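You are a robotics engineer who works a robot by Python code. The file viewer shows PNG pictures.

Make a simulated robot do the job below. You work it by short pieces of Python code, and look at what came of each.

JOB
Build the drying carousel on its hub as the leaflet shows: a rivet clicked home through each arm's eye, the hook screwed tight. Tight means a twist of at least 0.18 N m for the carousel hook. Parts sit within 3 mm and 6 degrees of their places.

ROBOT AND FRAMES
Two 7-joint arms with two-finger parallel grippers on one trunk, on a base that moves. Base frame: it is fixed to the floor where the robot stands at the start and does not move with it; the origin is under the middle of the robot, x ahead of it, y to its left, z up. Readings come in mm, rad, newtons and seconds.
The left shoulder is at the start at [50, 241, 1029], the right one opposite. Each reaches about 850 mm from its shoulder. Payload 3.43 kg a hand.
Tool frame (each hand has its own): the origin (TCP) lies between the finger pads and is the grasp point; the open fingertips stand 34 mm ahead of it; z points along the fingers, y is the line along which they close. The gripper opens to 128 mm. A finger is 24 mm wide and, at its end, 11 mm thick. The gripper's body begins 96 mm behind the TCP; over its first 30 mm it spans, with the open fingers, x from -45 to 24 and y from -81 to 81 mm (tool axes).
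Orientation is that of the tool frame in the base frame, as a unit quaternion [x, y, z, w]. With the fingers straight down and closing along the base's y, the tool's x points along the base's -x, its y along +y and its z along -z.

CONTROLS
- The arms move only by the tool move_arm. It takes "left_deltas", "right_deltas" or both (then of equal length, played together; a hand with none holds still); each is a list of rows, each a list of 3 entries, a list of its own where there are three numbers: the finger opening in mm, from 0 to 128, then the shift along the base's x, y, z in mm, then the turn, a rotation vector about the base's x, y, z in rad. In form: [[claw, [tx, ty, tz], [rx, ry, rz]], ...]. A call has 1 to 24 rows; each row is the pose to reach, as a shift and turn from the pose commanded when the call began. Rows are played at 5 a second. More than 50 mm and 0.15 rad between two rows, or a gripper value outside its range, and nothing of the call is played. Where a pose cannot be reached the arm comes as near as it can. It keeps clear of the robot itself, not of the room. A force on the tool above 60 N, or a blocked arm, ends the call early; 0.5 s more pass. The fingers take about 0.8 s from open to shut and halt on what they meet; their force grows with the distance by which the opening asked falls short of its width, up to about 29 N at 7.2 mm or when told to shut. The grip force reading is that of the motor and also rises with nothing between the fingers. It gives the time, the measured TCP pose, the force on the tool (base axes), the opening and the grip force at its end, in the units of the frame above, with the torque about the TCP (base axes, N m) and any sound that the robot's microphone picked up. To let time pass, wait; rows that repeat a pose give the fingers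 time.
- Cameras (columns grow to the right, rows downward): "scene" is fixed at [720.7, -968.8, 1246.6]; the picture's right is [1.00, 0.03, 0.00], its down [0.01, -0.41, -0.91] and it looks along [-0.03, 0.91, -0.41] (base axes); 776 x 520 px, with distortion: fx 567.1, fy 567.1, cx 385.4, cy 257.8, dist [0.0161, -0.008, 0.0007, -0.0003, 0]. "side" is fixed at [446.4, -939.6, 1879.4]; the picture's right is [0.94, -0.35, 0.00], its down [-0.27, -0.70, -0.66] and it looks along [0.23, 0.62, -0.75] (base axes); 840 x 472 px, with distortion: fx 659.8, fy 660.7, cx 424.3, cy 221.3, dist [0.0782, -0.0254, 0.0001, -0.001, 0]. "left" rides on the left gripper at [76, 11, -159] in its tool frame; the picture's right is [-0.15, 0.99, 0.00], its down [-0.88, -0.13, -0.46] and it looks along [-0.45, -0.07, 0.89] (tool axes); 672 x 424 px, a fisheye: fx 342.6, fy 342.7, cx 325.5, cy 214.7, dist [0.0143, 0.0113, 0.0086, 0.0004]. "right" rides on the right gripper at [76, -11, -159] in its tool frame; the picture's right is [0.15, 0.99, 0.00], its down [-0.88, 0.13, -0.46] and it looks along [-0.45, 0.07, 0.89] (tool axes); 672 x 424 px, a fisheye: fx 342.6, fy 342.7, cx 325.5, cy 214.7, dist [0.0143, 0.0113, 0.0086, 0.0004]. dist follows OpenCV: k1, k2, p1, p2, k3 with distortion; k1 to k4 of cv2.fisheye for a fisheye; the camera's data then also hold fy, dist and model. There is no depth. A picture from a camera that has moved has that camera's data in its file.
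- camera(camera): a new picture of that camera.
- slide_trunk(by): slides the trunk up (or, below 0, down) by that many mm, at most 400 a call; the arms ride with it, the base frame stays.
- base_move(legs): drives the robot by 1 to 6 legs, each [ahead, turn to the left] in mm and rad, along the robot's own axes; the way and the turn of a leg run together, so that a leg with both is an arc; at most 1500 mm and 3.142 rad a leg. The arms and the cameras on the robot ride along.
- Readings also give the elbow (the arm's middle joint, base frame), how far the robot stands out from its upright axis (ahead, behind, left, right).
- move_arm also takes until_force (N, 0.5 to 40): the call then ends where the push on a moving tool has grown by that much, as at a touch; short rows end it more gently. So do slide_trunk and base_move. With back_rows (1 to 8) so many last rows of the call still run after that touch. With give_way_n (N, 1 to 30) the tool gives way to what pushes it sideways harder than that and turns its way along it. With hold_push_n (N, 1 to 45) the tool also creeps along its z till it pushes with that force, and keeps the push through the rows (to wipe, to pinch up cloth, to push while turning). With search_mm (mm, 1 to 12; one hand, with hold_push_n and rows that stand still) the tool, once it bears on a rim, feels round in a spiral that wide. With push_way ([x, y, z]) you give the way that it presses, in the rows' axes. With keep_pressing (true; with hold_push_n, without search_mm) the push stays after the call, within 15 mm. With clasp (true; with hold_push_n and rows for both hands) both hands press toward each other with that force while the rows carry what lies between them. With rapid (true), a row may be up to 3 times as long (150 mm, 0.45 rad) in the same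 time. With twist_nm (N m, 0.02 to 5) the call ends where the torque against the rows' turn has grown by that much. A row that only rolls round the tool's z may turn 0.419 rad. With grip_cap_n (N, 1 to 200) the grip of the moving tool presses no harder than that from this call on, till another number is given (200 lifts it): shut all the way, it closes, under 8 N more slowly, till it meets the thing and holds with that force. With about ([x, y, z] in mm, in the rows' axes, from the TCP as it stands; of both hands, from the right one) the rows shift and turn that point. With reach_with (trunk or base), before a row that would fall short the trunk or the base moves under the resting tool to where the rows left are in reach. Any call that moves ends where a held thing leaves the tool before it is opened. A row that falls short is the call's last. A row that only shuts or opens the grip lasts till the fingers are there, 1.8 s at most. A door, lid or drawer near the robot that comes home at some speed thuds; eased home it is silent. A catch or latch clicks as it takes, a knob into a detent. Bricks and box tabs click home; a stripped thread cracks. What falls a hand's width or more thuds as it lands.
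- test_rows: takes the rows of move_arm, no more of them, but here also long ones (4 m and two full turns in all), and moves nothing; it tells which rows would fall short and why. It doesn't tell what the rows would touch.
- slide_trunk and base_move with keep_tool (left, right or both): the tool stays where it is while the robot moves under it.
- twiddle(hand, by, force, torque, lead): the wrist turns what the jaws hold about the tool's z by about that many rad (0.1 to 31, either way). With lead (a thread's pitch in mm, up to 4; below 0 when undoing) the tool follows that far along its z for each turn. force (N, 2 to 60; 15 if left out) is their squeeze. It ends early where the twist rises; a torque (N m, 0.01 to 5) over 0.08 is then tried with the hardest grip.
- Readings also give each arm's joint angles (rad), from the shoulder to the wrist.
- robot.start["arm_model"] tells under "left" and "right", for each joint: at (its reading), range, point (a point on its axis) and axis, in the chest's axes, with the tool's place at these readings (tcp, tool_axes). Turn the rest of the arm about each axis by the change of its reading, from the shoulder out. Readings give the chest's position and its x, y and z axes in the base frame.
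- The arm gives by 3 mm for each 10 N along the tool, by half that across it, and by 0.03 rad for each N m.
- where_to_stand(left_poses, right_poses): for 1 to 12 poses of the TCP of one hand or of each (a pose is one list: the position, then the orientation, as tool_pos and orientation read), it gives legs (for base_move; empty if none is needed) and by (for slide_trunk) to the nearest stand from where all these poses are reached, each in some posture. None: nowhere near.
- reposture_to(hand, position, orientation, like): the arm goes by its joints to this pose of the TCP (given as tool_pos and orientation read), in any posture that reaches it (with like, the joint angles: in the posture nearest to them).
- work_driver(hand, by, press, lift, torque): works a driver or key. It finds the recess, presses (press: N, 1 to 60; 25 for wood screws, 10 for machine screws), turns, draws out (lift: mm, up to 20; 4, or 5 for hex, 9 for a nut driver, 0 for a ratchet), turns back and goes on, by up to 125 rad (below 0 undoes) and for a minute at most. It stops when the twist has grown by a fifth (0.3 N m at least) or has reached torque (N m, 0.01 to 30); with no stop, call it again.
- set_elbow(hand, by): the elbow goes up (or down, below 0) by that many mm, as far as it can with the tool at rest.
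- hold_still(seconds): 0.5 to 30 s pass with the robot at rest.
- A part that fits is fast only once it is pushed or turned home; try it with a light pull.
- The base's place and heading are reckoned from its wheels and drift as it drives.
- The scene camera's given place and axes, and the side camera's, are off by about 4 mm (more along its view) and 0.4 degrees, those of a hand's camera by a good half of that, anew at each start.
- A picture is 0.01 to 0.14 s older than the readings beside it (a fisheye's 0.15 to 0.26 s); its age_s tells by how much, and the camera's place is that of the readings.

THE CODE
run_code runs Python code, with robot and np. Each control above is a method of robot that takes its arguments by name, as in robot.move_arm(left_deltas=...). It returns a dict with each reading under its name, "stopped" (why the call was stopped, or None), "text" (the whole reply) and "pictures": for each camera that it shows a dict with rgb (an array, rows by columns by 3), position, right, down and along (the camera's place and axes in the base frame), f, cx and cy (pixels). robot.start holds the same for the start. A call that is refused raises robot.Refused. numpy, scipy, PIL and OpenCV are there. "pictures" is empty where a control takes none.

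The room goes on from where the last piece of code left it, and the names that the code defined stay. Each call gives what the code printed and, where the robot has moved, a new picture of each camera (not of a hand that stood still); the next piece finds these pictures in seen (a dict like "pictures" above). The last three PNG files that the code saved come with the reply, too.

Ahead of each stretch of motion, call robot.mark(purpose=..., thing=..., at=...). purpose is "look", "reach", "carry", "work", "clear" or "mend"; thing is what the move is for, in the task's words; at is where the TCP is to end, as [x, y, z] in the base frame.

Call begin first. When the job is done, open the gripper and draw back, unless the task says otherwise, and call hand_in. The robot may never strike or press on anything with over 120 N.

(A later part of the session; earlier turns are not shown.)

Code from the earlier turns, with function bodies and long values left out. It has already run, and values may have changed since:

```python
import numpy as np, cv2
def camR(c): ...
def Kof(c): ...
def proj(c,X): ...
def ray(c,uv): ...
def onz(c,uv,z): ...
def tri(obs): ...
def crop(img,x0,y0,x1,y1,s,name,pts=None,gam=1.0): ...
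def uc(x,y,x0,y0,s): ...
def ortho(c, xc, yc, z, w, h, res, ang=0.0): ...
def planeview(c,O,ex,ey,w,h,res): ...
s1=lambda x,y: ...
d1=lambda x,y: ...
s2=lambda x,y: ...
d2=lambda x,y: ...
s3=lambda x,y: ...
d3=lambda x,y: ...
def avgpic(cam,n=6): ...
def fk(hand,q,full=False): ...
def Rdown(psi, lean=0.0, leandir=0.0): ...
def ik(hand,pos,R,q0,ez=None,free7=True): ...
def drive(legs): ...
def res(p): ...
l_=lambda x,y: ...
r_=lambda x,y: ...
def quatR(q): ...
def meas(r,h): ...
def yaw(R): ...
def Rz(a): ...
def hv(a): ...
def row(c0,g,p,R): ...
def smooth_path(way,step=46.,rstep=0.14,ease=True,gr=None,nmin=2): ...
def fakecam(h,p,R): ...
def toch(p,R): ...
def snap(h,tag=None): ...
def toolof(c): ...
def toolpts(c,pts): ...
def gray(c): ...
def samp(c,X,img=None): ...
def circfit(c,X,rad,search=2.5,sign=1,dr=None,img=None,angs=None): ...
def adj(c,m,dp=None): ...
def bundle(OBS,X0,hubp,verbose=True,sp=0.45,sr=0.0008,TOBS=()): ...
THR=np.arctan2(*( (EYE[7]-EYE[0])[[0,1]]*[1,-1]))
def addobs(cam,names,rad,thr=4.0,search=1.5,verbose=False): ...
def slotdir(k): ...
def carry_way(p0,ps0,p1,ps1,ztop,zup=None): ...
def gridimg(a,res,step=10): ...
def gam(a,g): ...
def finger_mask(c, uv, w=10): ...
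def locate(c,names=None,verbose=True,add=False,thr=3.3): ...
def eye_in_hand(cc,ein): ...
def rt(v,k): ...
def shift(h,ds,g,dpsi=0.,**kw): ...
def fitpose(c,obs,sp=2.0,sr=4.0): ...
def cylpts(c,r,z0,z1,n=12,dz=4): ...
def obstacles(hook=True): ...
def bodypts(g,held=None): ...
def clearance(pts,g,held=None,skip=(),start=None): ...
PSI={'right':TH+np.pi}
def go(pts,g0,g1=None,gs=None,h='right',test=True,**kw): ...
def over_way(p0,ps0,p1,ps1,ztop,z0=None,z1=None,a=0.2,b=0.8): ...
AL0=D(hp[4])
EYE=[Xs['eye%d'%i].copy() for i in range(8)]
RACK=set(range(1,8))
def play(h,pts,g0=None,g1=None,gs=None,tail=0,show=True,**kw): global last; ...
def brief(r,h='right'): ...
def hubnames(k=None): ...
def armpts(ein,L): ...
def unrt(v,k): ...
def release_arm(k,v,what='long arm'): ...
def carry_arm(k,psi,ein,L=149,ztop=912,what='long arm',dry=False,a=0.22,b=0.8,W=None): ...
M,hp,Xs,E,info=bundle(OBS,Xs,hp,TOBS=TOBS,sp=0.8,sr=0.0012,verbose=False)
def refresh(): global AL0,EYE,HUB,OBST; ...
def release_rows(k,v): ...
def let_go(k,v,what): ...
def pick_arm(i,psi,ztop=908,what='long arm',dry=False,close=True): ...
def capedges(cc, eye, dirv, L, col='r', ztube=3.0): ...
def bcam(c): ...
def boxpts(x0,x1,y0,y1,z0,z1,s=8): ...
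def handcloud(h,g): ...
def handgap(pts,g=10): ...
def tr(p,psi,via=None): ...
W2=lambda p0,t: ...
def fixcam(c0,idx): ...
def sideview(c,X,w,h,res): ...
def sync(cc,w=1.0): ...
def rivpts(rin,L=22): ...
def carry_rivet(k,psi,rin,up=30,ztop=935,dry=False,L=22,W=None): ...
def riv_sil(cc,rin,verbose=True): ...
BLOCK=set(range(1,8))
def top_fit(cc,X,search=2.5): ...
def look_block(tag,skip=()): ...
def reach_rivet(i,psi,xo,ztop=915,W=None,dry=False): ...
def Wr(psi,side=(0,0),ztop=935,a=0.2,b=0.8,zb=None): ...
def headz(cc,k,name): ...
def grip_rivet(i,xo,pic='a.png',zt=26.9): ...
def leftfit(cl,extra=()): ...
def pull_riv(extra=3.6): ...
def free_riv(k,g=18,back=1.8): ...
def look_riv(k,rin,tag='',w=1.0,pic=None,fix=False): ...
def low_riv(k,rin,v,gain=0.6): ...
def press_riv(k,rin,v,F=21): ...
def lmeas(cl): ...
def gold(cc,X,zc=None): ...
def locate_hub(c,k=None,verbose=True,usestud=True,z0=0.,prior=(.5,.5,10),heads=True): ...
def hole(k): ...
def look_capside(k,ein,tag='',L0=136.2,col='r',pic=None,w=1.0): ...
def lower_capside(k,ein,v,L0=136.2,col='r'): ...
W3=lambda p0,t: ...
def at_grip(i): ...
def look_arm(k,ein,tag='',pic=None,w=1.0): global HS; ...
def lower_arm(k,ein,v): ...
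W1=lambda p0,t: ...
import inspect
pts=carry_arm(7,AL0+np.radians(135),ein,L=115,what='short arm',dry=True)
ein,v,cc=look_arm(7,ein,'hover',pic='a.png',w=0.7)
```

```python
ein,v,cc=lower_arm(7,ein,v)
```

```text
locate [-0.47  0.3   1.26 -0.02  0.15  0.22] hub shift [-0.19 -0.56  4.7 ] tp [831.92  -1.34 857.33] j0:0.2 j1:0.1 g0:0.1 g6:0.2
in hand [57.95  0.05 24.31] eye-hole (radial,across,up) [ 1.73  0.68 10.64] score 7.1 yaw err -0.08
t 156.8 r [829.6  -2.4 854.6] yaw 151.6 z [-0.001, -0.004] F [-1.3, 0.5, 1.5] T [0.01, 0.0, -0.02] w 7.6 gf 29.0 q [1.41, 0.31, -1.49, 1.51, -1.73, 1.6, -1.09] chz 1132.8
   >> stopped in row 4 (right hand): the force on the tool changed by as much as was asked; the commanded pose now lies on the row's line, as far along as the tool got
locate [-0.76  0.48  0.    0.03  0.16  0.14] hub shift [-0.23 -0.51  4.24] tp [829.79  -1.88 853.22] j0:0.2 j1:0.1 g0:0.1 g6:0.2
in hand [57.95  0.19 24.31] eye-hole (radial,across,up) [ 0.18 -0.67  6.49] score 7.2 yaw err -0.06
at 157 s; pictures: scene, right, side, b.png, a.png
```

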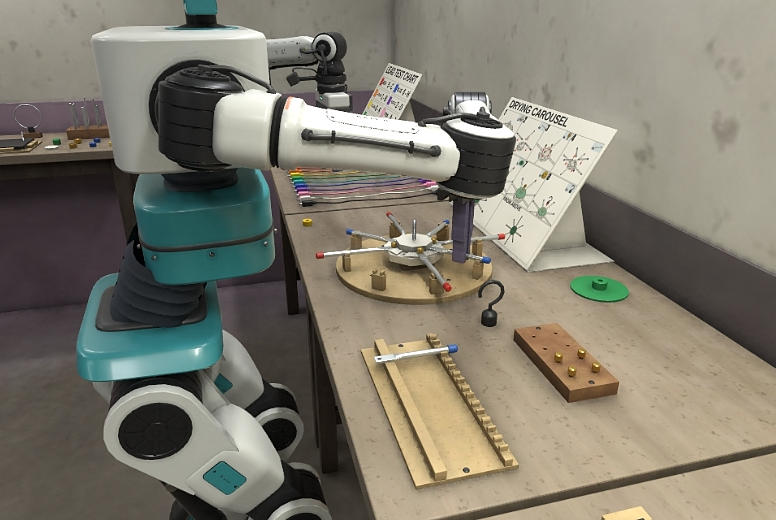

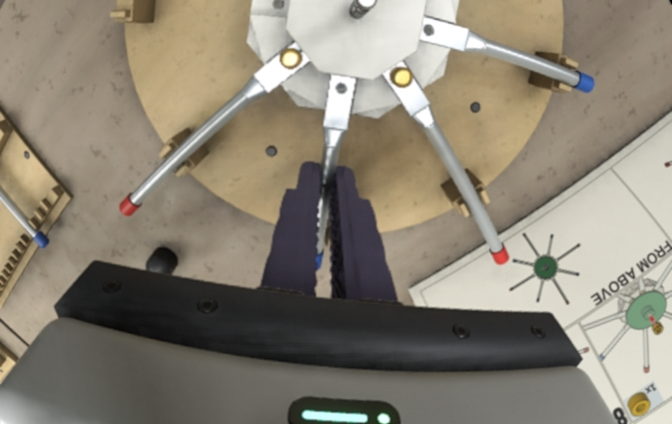

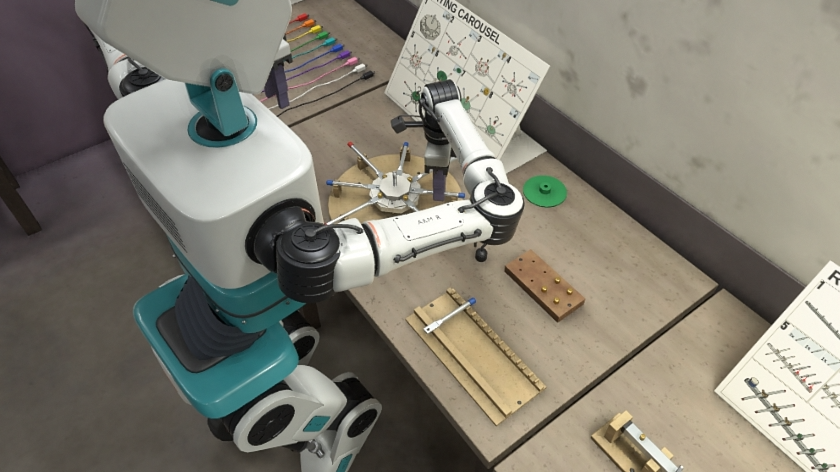

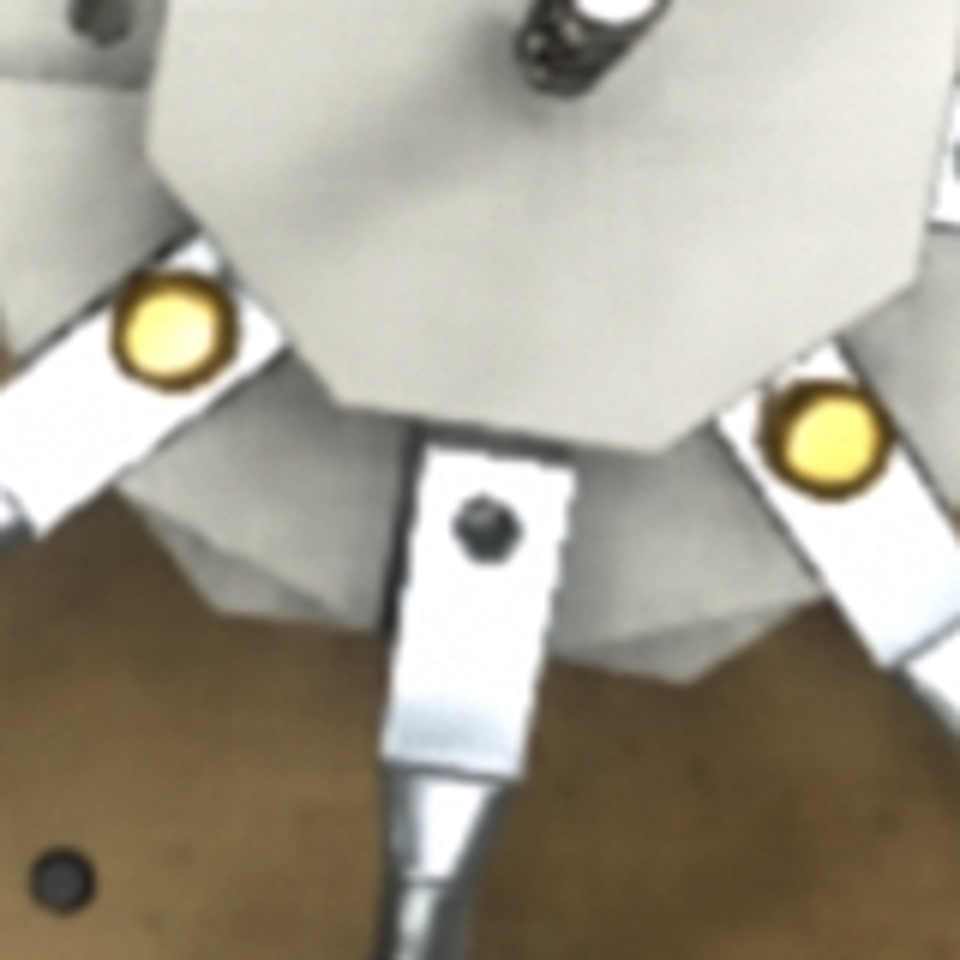

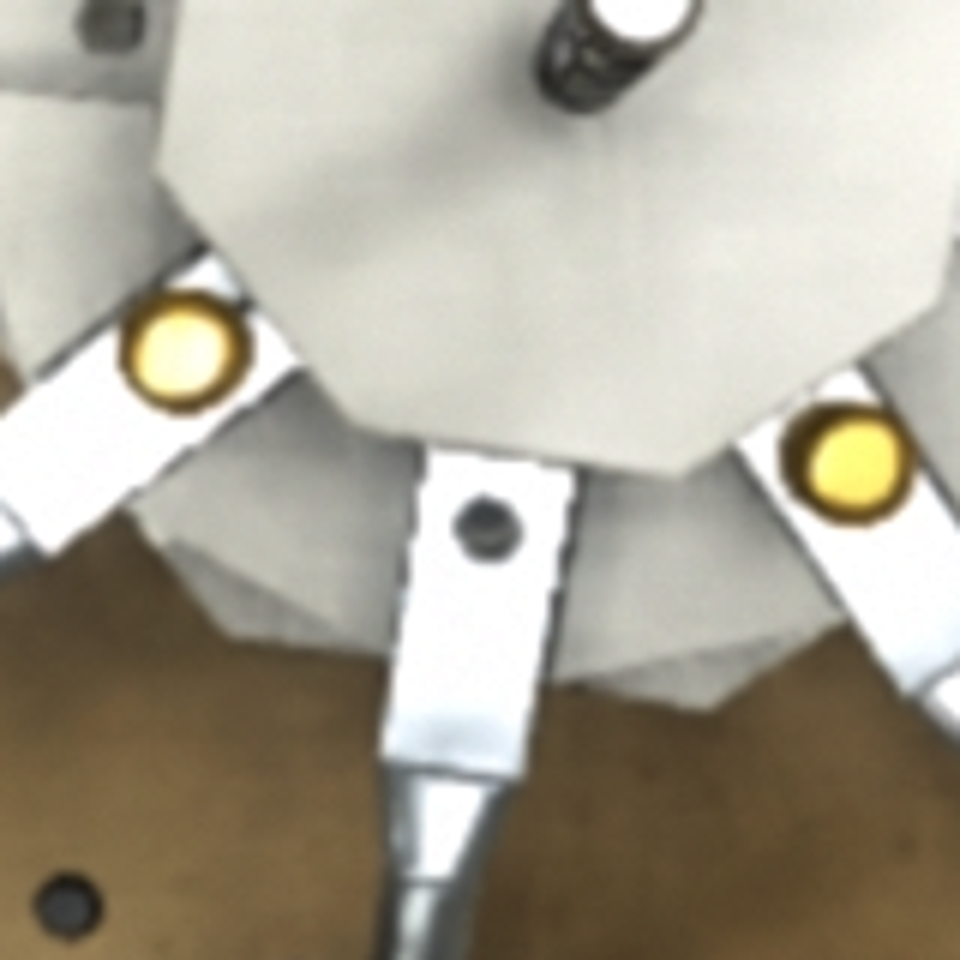

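```python
d=unrt(np.array([0,0.8,0]),7)
r=shift('right',[d+[0,0,0.2],d+[0,0,-1.5],d+[0,0,-3.2],d+[0,0,-4.4]],0,until_force=3.0)
ein,v,cc=look_arm(7,ein,'down',pic='a.png')
```

```text
t 158.3 r [832.4  -0.5 849.5] yaw 151.8 z [0.001, -0.004] F [-0.5, 0.1, 0.0] T [-0.02, 0.0, -0.02] w 7.6 gf 29.5 q [1.4, 0.3, -1.49, 1.5, -1.73, 1.59, -1.1] chz 1132.8
   >> stopped in row 4 (right hand): the force on the tool changed by as much as was asked; the commanded pose now lies on the row's line, as far along as the tool got
locate [0.27 1.79 0.08 0.05 0.06 0.78] hub shift [-0.03 -0.4  12.13] tp [831.2   -0.86 849.96] j0:0.4 j1:0.1 g0:0.4 g6:0.2
in hand [57.93  0.17 24.31] eye-hole (radial,across,up) [0.86 0.42 3.19] score 7.0 yaw err -0.03
at 158 s; pictures: scene, right, side, a.png
```

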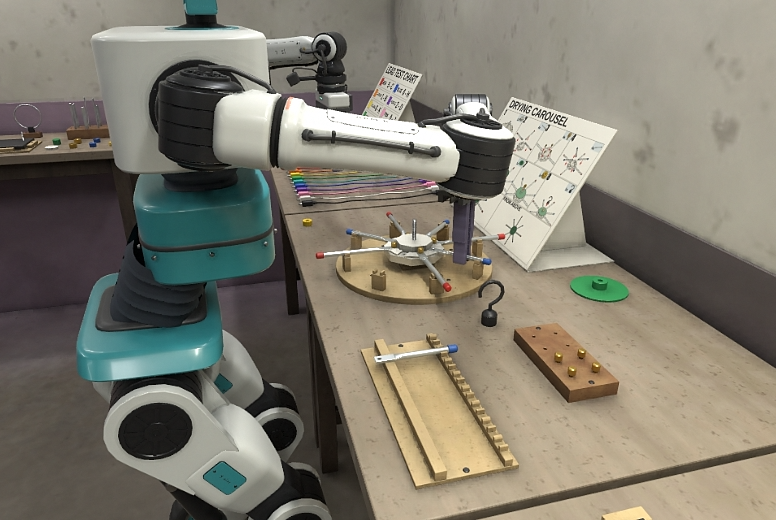

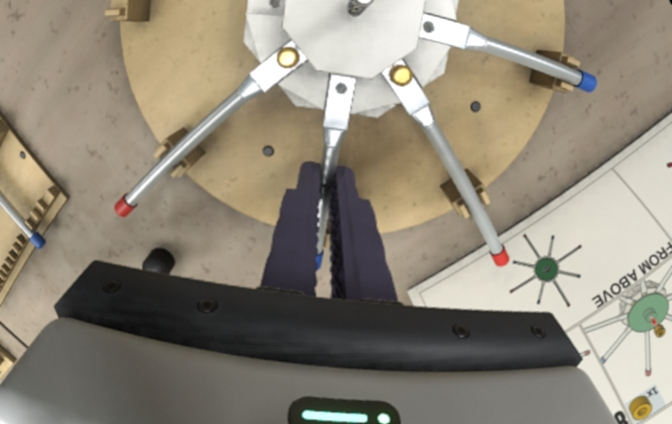

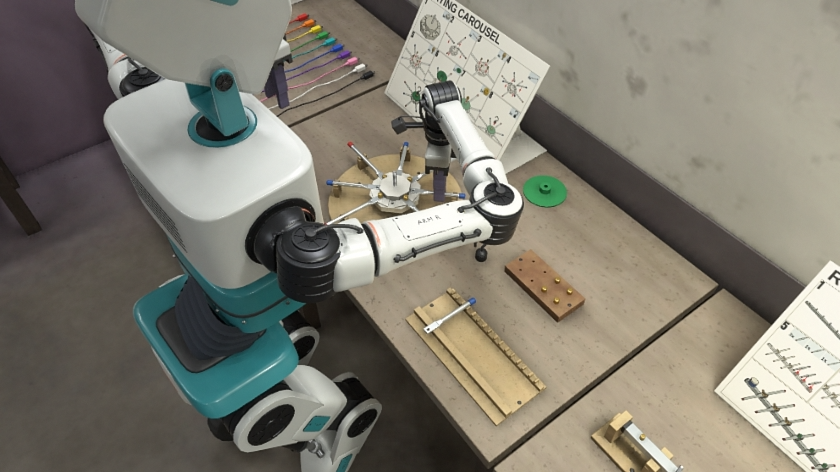

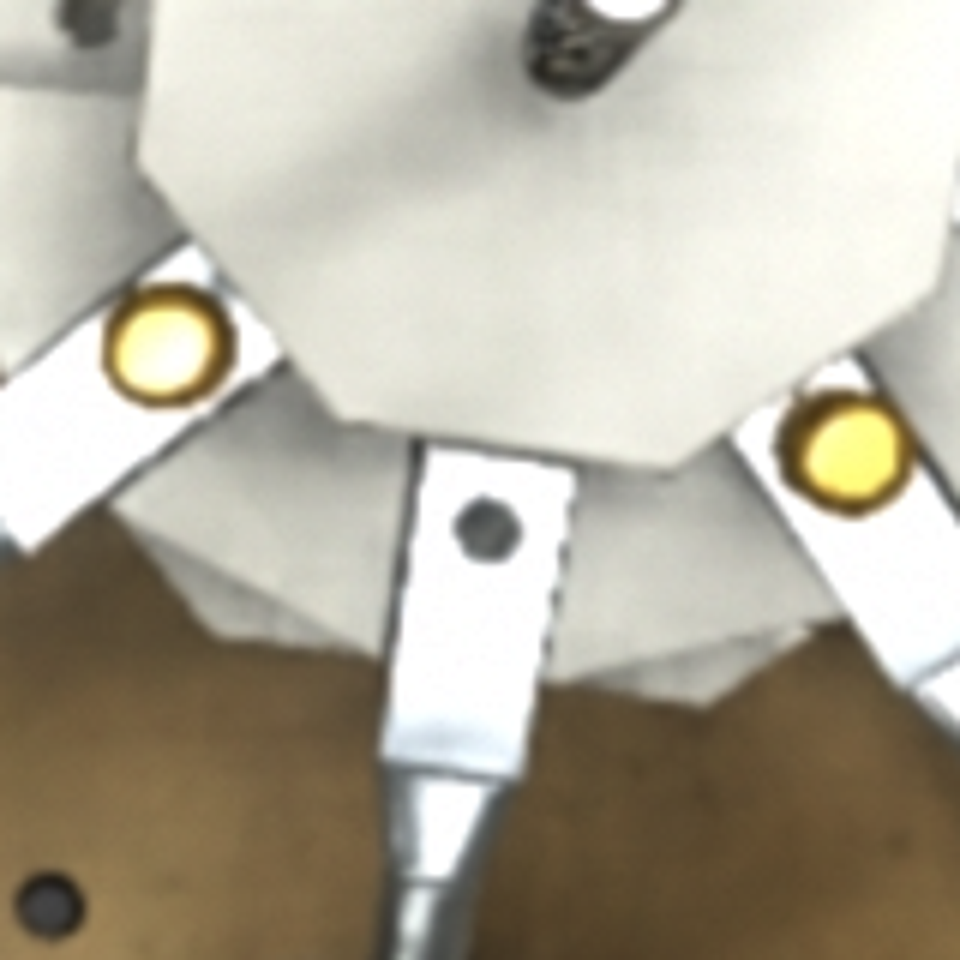

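```python
v[0]=1.0
r=let_go(7,v,'short arm')
c=snap('right','rel7'); cc=locate_hub(c,7,prior=(.3,.3,6)); sync(cc,0.6)
crop(c['rgb'],260,10,420,170,6,'a.png',None,gam=1.5)
E=cc['pt']('h7')+[0,0,3.2]
C,uv,s=circfit(cc,E,3.1,search=3); print('eye-hole',rt(C-E,7),s)
pts=pick_arm(1,THR+np.pi,ztop=914,what='short arm',dry=True)
for t,p,q in pts: print(p.round(0),round(np.degrees(q),1))
```

```text
t 160.0 r [830.1  -0.8 865.4] yaw 151.6 z [0.001, -0.004] F [0.5, 0.2, 0.3] T [0.01, -0.01, 0.0] w 21.5 gf 0.0 q [1.43, 0.3, -1.48, 1.51, -1.71, 1.62, -1.09] chz 1132.8
locate [ 0.39  0.01 -0.37  0.14  0.01  0.25] hub shift [ 0.05 -0.23 12.49] tp [830.31  -0.69 865.11] j0:0.2 j1:0.0 g0:0.4 g6:0.1
eye-hole [0.1  0.34 0.  ] 6.799709255958788
13 {'hubrim': (31, 0), 'posts': (15, 0)}
[830.  -3. 889.] 151.9
[819. -40. 911.] 156.9
[807. -83. 914.] 163.8
[ 795. -124.  914.] 171.7
[ 783. -164.  914.] 179.7
[ 771. -207.  914.] 187.4
[ 759. -249.  910.] 193.0
[ 751. -277.  876.] 195.7
[ 747. -287.  859.] 196.4
[ 747. -287.  843.] 196.4
[ 747. -287.  831.] 196.4
[ 747. -287.  825.] 196.4
[ 747. -287.  825.] 196.4
at 160 s; pictures: scene, right, side, a.png
```

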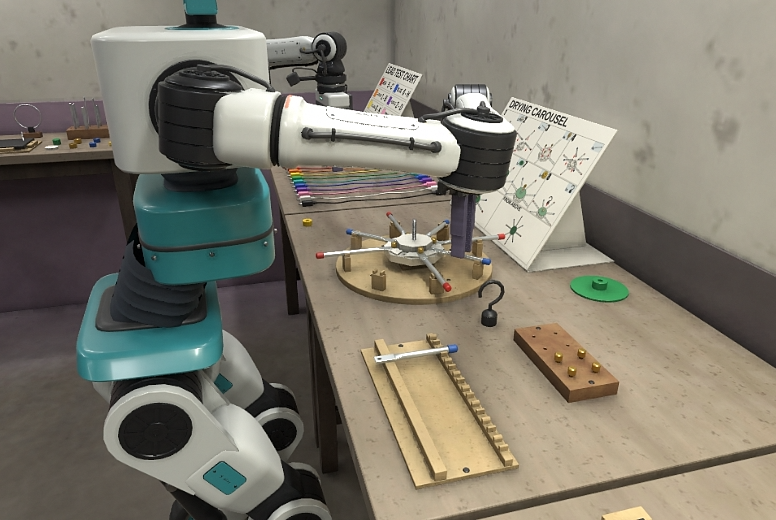

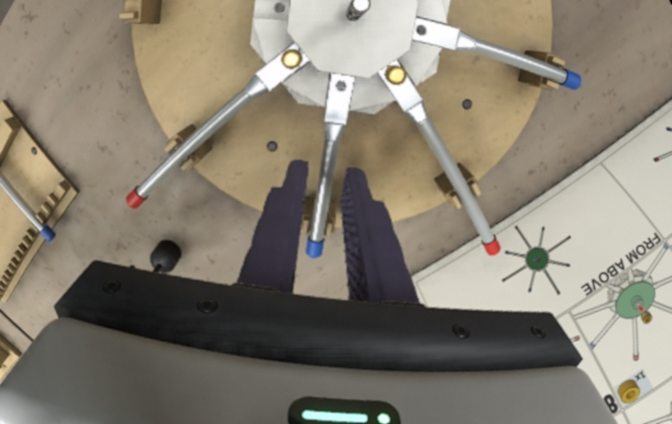

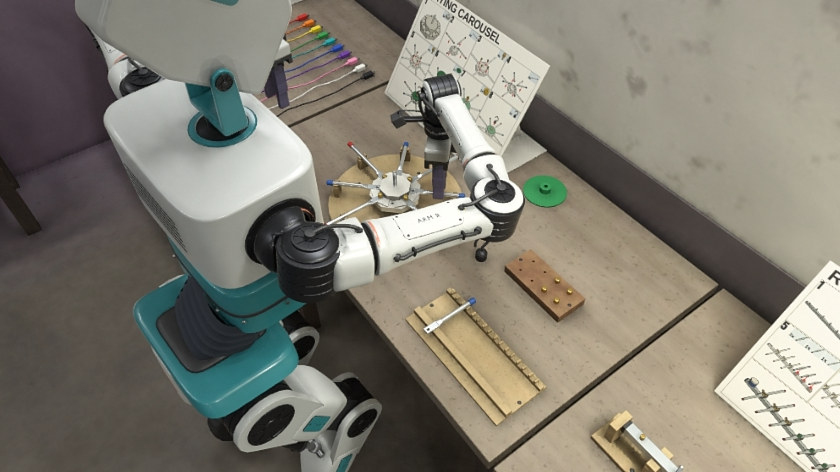

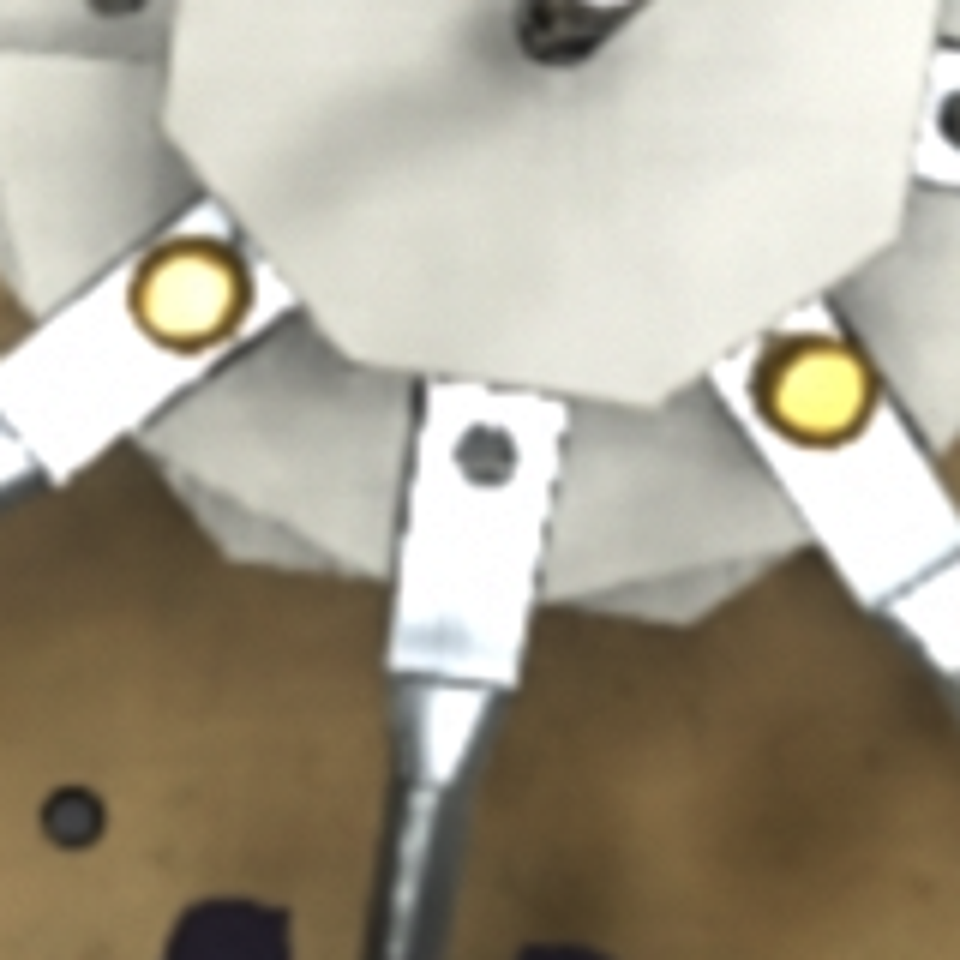

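```python
r=pick_arm(1,THR+np.pi,ztop=914,what='short arm')
ein,c=at_grip(1)
pts=carry_arm(5,AL0+np.radians(45),ein,L=115,what='short arm',dry=True)
for t,p,q in pts: print(p.round(0),round(np.degrees(q),1), (p+Rdown(q)@ein).round(0))
```

```text
13 {'hubrim': (31, 0), 'posts': (15, 0)}
t 163.5 r [ 748.3 -288.   823.3] yaw -163.3 z [-0.002, 0.002] F [-0.6, 3.6, 0.6] T [0.06, -0.01, 0.08] w 7.7 gf 29.1 q [1.19, 1.32, -1.46, 2.39, -1.83, 1.46, -2.0] chz 1132.8
locate dp [ 0.33 -0.12  0.01  0.03 -0.   -0.11] tp [ 747.77 -288.4   825.08] yaw -163.39 ascr0:0.1 ascr1:0.1
eye [ 0.47 -1.13  0.  ] in hand [57.83 -0.01 25.18] 7.4
15 {'stud': (32, 13), 'boss': (3, 14), 'hubrim': (10, 14), 'posts': (4, 14)}
[ 748. -288.  850.] 196.4 [ 692. -304.  825.]
[ 744. -273.  889.] 189.1 [ 687. -282.  864.]
[ 739. -250.  907.] 177.7 [ 682. -247.  882.]
[ 735. -228.  912.] 166.4 [ 679. -215.  887.]
[ 731. -210.  912.] 155.0 [ 679. -186.  887.]
[ 728. -194.  912.] 143.7 [ 681. -160.  887.]
[ 724. -179.  912.] 132.4 [ 685. -136.  887.]
[ 721. -164.  912.] 121.0 [ 691. -115.  887.]
[ 718. -149.  912.] 109.7 [698. -94. 887.]
[ 714. -131.  912.] 98.3 [706. -74. 887.]
[ 710. -111.  912.] 87.0 [713. -54. 887.]
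[705. -87. 911.] 75.7 [719. -31. 886.]
[698. -57. 881.] 65.6 [722.  -4. 855.]
[695. -43. 866.] 61.5 [723.   8. 841.]
[695. -43. 865.] 61.5 [723.   8. 840.]
at 164 s; pictures: scene, right, side
```

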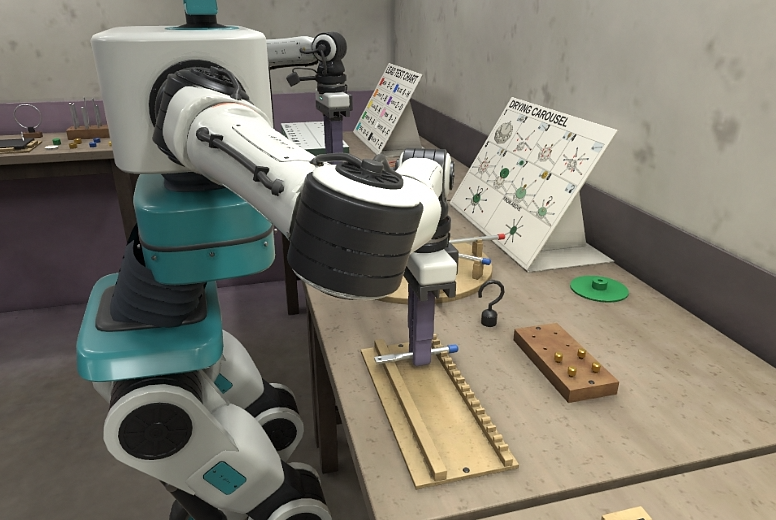

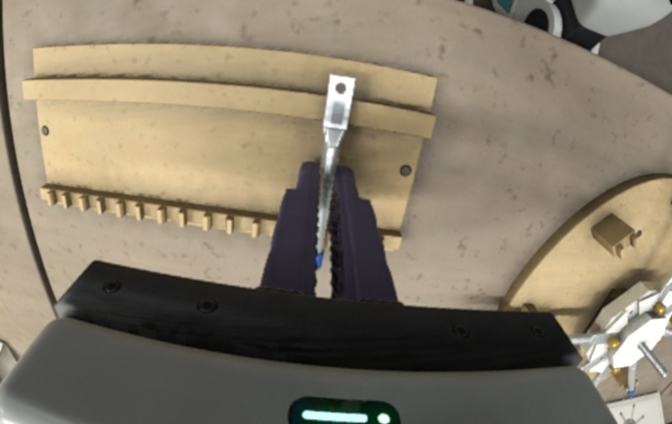

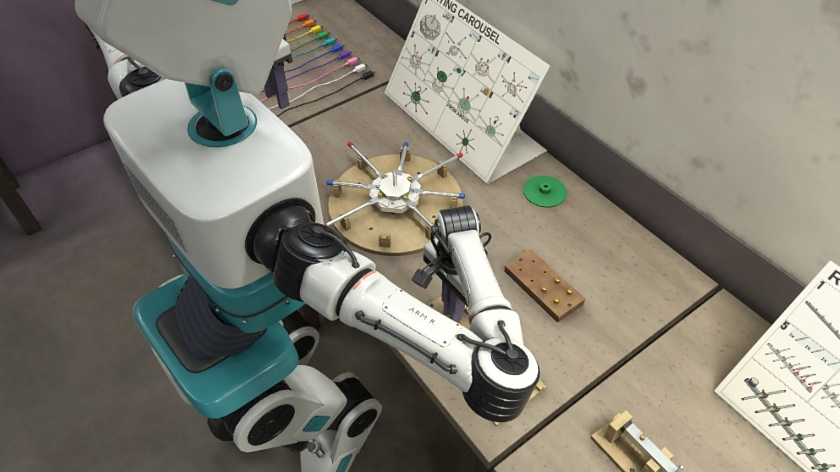

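```python
r=carry_arm(5,AL0+np.radians(45),ein,L=115,what='short arm')
ein0=ein.copy()
ein,v,cc=look_arm(5,ein,'hover',pic='a.png',w=0.7)
```

```text
15 {'stud': (32, 13), 'boss': (3, 14), 'hubrim': (10, 14), 'posts': (4, 14)}
t 167.0 r [693.8 -43.6 865.9] yaw 61.3 z [-0.0, 0.004] F [-0.1, -0.5, -0.3] T [0.02, -0.02, -0.02] w 7.7 gf 28.9 q [1.39, 0.38, -1.49, 2.05, -1.71, 1.65, 0.94] chz 1129.9
locate [-0.02  0.61 -0.4  -0.01 -0.09 -0.05] hub shift [ 0.28 -0.54  7.39] tp [694.5  -41.88 865.42] j1:0.1 j2:0.1 g4:0.0 g6:0.1
in hand [57.8   0.25 25.18] eye-hole (radial,across,up) [ 2.3  -1.89 18.2 ] score 6.0 yaw err 0.19
at 167 s; pictures: scene, right, side, a.png
```

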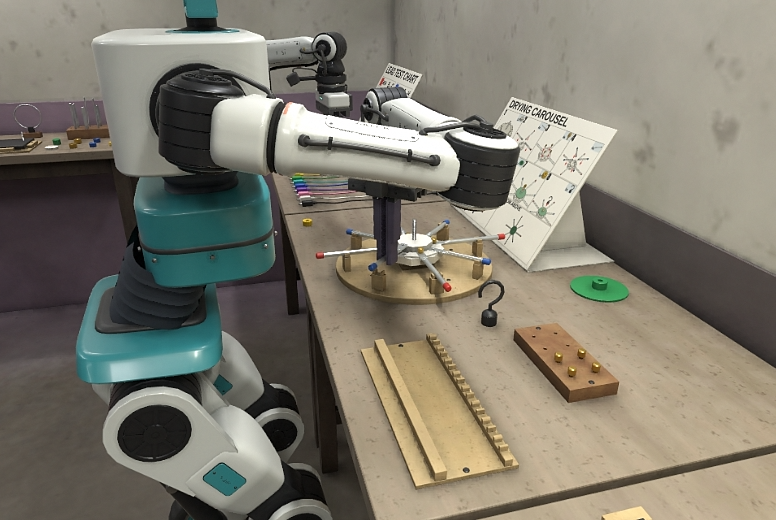

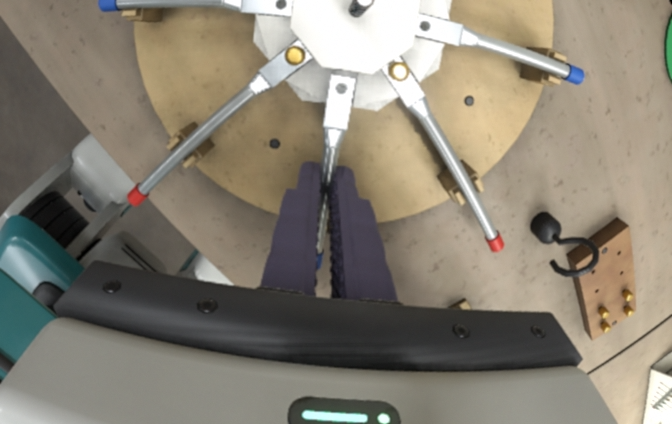

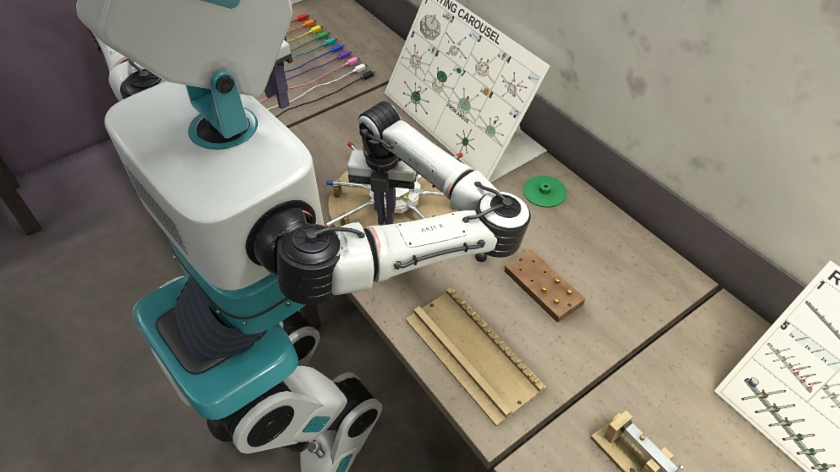

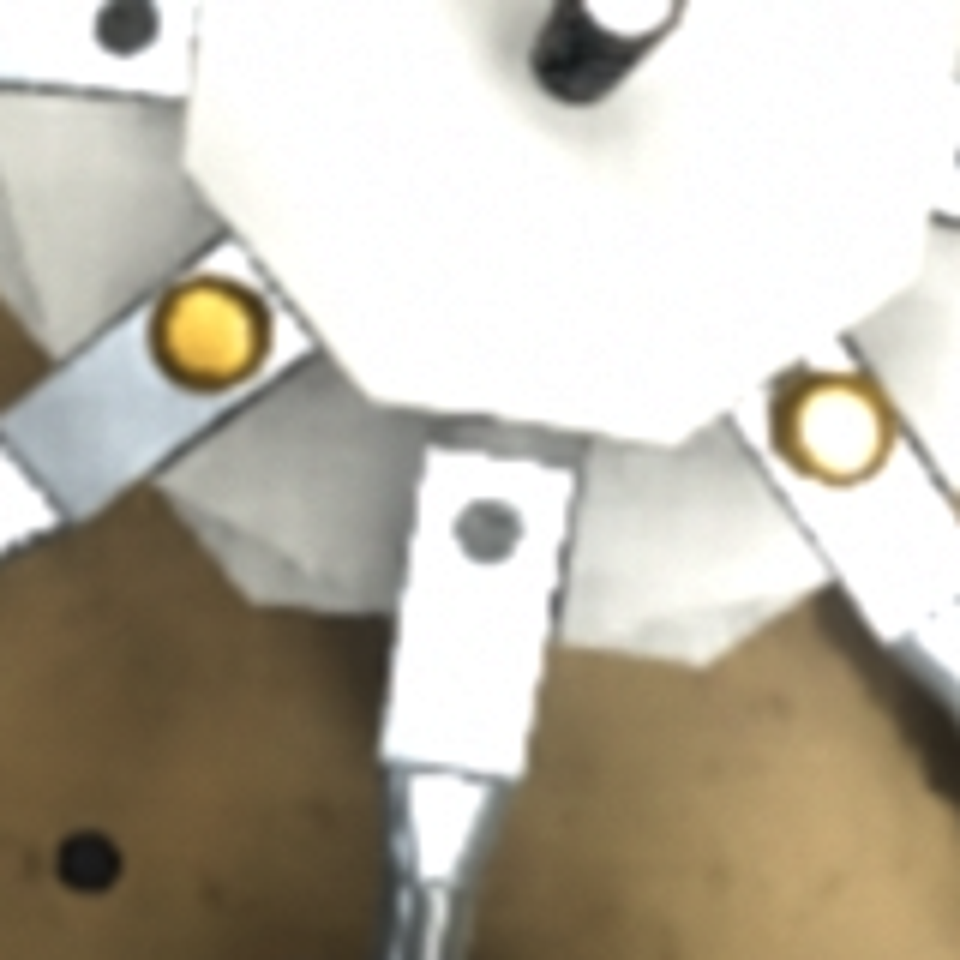

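```python
ein,v,cc=lower_arm(5,ein,v)
```

```text
locate [ 0.96 -0.39 -0.28 -0.1   0.1   0.51] hub shift [ 0.05 -0.54  9.06] tp [696.45 -41.92 856.24] j1:0.2 j2:0.2 g4:0.9 g6:0.8
in hand [57.87  0.37 25.18] eye-hole (radial,across,up) [ 1.22 -0.    9.  ] score 6.6 yaw err 0.12
t 169.3 r [696.4 -41.7 850.8] yaw 61.5 z [-0.002, 0.003] F [0.0, -0.8, 0.6] T [0.0, 0.02, -0.01] w 7.7 gf 28.9 q [1.37, 0.38, -1.52, 2.03, -1.75, 1.63, 0.93] chz 1129.9
   >> stopped in row 4 (right hand): the force on the tool changed by as much as was asked; the commanded pose now lies on the row's line, as far along as the tool got
locate [-0.02 -0.4  -1.08 -0.   -0.    0.71] hub shift [ 0.26 -0.46  3.94] tp [696.65 -41.22 850.22] j1:0.1 j2:0.1 g4:0.2 g6:0.2
in hand [57.86  0.38 25.18] eye-hole (radial,across,up) [ 0.69 -0.14  2.99] score 6.8 yaw err 0.11
at 169 s; pictures: scene, right, side, b.png, a.png
```

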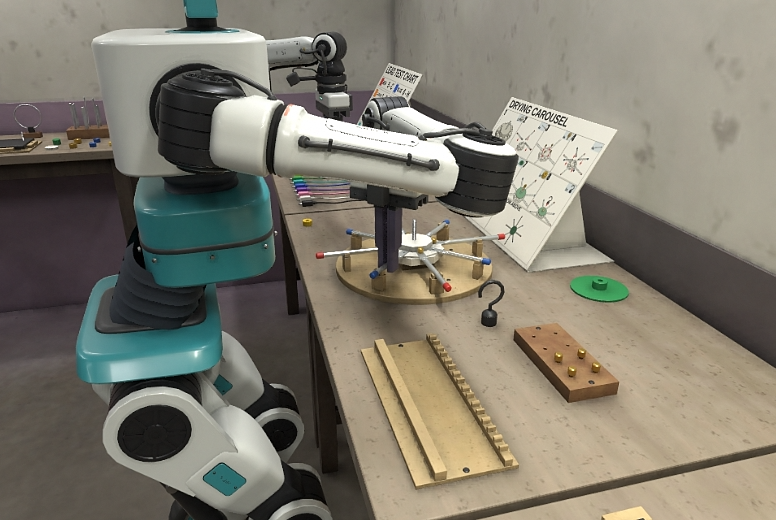

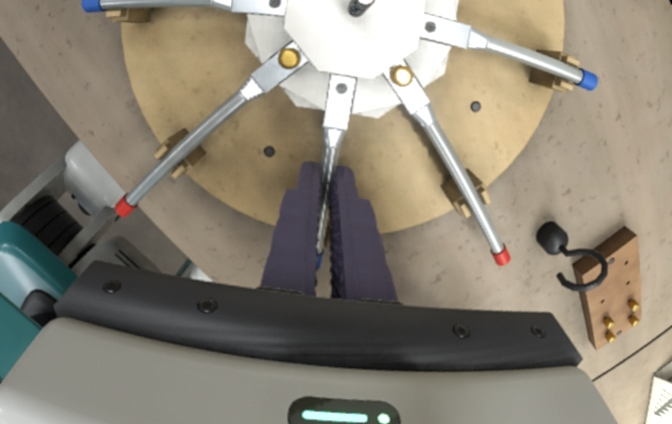

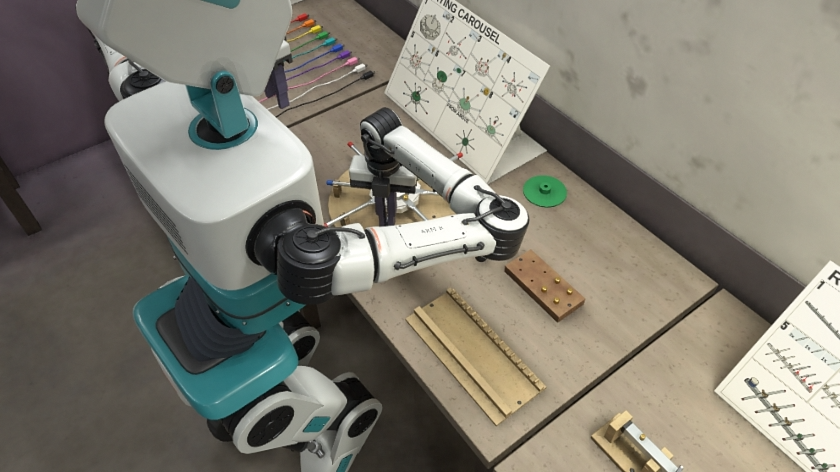

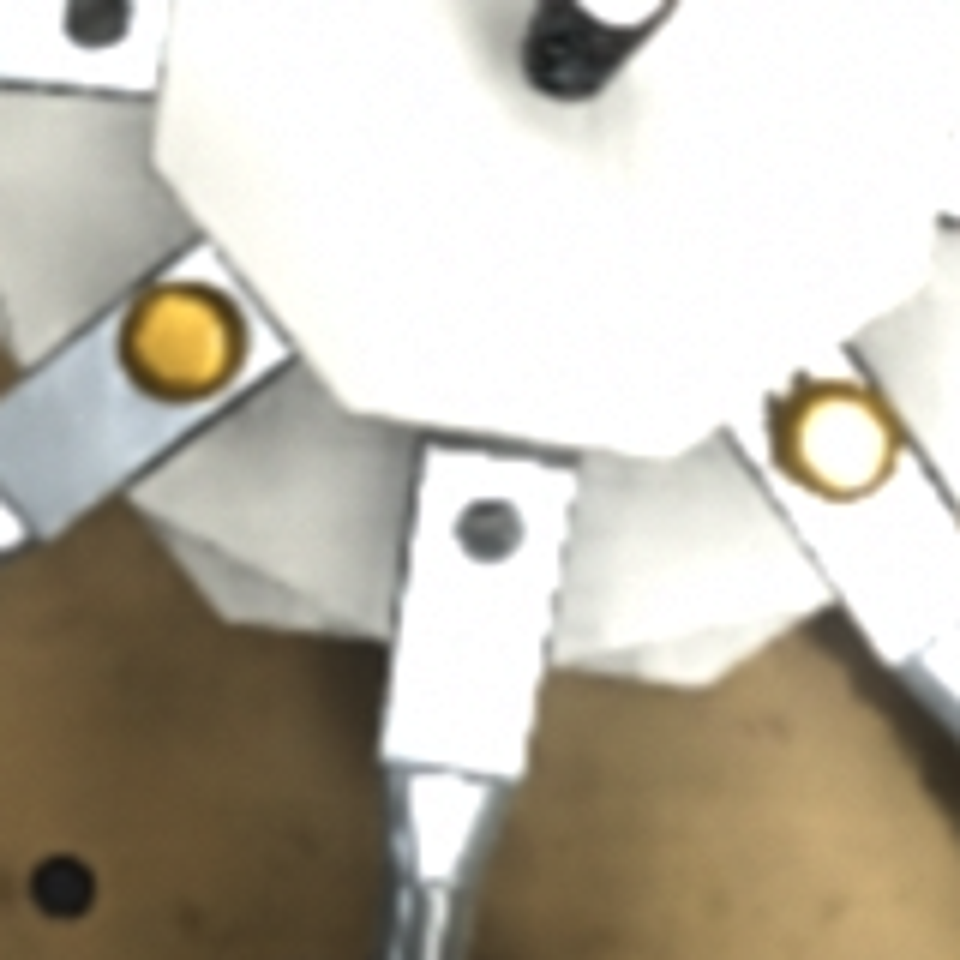

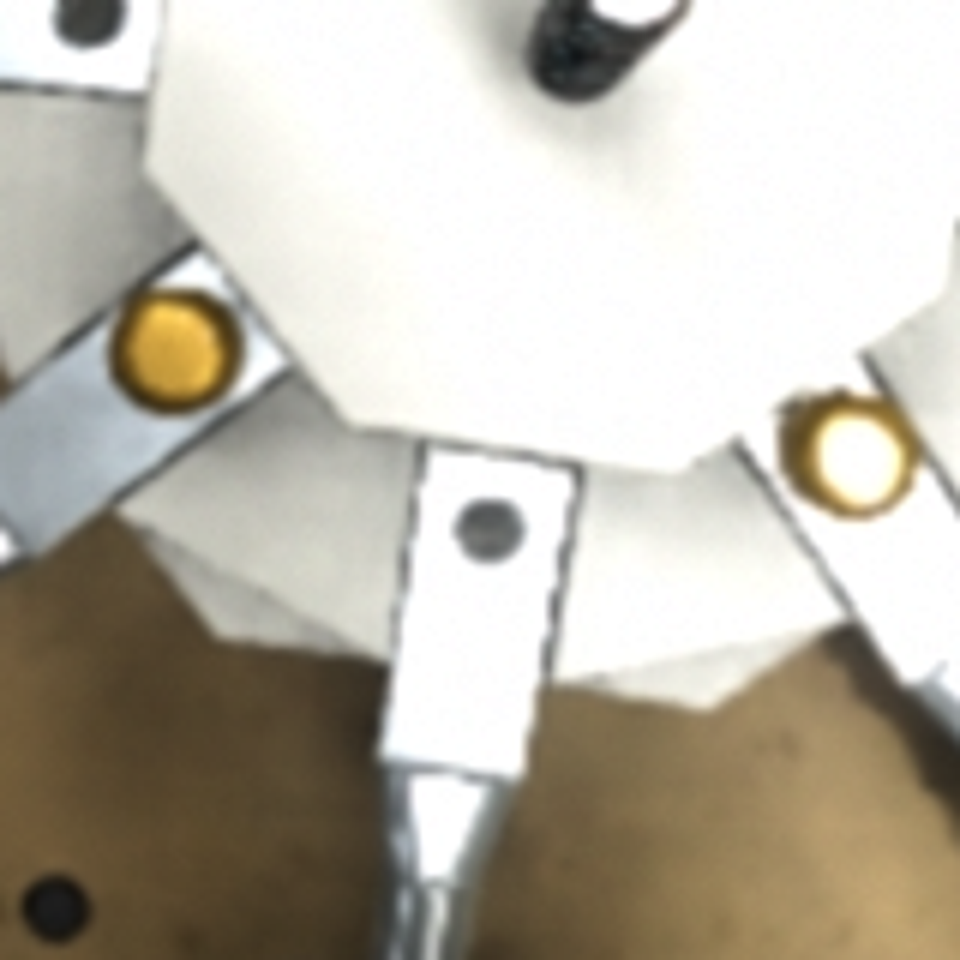

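```python
v[0]=0.8
r=let_go(5,v,'short arm')
c=snap('right','rel5'); cc=locate_hub(c,5,prior=(.3,.3,6)); sync(cc,0.6)
crop(c['rgb'],260,0,440,160,5,'a.png',None,gam=1.5)
for k in (3,5,7):
    E=cc['pt']('h%d'%k)+[0,0,3.2]
    try:
        C,uv,s=circfit(cc,E,3.1,search=3); print(k,'eye-hole',rt(C-E,k),s)
    except Exception as e: print(k,e)
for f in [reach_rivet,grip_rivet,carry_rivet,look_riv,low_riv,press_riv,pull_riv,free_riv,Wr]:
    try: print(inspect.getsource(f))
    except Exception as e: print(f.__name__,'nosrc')
print({i:Xs['rt%d'%i] if 'rt%d'%i in Xs else Xs.get('rt %d'%i) for i in BLOCK})
```

```text
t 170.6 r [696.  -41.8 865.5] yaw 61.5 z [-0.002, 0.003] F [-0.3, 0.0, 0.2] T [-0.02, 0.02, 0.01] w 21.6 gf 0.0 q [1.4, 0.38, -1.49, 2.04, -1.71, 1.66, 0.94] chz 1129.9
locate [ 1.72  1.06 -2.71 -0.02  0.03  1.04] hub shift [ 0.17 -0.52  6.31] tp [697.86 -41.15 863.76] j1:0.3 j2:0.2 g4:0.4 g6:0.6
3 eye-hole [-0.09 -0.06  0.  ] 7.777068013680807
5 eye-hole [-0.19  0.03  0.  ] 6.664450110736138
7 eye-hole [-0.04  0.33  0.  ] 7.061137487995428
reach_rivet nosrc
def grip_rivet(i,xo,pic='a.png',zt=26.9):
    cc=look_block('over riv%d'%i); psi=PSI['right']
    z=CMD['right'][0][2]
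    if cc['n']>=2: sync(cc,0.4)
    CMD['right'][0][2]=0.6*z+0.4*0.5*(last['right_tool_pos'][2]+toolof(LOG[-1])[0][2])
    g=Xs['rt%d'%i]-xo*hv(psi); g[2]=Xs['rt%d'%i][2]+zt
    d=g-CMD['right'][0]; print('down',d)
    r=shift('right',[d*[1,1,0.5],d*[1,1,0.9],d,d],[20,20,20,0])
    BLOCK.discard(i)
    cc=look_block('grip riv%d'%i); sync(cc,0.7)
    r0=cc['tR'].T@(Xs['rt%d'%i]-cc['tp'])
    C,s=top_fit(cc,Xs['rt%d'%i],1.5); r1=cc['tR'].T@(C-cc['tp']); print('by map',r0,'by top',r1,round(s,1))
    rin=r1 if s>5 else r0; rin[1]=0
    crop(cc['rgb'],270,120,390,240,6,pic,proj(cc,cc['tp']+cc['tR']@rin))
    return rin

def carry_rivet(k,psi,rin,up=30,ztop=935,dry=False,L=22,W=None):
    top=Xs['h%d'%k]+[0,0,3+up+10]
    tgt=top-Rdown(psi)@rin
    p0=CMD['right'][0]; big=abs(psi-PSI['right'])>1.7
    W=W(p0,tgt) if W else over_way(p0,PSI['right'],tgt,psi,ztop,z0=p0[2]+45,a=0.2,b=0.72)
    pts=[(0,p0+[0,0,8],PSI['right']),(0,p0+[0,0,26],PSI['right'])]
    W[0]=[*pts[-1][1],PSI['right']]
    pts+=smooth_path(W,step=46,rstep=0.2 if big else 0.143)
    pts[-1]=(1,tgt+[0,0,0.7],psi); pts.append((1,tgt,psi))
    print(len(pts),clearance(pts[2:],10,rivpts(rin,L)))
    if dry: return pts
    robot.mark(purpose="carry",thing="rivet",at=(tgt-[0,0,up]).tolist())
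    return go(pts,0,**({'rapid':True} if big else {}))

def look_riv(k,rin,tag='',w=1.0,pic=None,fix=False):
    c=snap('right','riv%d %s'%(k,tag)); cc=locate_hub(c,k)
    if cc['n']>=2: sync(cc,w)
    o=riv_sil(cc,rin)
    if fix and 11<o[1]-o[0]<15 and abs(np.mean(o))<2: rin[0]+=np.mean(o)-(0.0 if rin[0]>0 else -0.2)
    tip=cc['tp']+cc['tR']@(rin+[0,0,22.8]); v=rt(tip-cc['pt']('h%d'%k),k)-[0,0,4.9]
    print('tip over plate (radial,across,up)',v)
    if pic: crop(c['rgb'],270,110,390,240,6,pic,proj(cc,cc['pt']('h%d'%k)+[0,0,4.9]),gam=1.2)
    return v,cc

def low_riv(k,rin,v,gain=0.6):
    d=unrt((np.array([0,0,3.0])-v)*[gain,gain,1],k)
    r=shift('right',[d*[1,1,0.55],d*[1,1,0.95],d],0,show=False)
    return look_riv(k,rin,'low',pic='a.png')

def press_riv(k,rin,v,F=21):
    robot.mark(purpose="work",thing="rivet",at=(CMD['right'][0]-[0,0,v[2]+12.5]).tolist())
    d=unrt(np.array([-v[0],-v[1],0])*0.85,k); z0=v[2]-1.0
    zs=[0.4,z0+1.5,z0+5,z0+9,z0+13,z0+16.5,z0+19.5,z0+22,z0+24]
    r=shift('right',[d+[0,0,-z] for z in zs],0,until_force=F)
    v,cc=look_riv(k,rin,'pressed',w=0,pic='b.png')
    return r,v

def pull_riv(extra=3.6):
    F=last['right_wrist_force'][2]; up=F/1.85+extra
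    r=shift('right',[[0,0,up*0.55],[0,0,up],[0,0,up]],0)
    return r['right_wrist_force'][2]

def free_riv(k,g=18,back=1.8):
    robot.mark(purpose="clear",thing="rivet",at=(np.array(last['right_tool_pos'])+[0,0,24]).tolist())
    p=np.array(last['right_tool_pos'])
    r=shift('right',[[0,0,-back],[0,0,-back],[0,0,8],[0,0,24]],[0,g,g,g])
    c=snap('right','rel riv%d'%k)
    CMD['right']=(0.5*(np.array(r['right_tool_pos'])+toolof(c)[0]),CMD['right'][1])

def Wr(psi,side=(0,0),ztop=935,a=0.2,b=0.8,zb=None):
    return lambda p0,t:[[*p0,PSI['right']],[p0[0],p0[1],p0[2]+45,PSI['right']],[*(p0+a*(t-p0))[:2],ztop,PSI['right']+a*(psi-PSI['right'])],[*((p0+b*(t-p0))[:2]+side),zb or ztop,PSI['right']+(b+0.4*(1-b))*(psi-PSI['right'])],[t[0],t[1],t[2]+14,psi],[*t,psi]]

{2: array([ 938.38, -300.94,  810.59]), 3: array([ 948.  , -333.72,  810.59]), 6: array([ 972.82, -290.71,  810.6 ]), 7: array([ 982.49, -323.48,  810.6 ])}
at 171 s; pictures: scene, right, side, a.png
```

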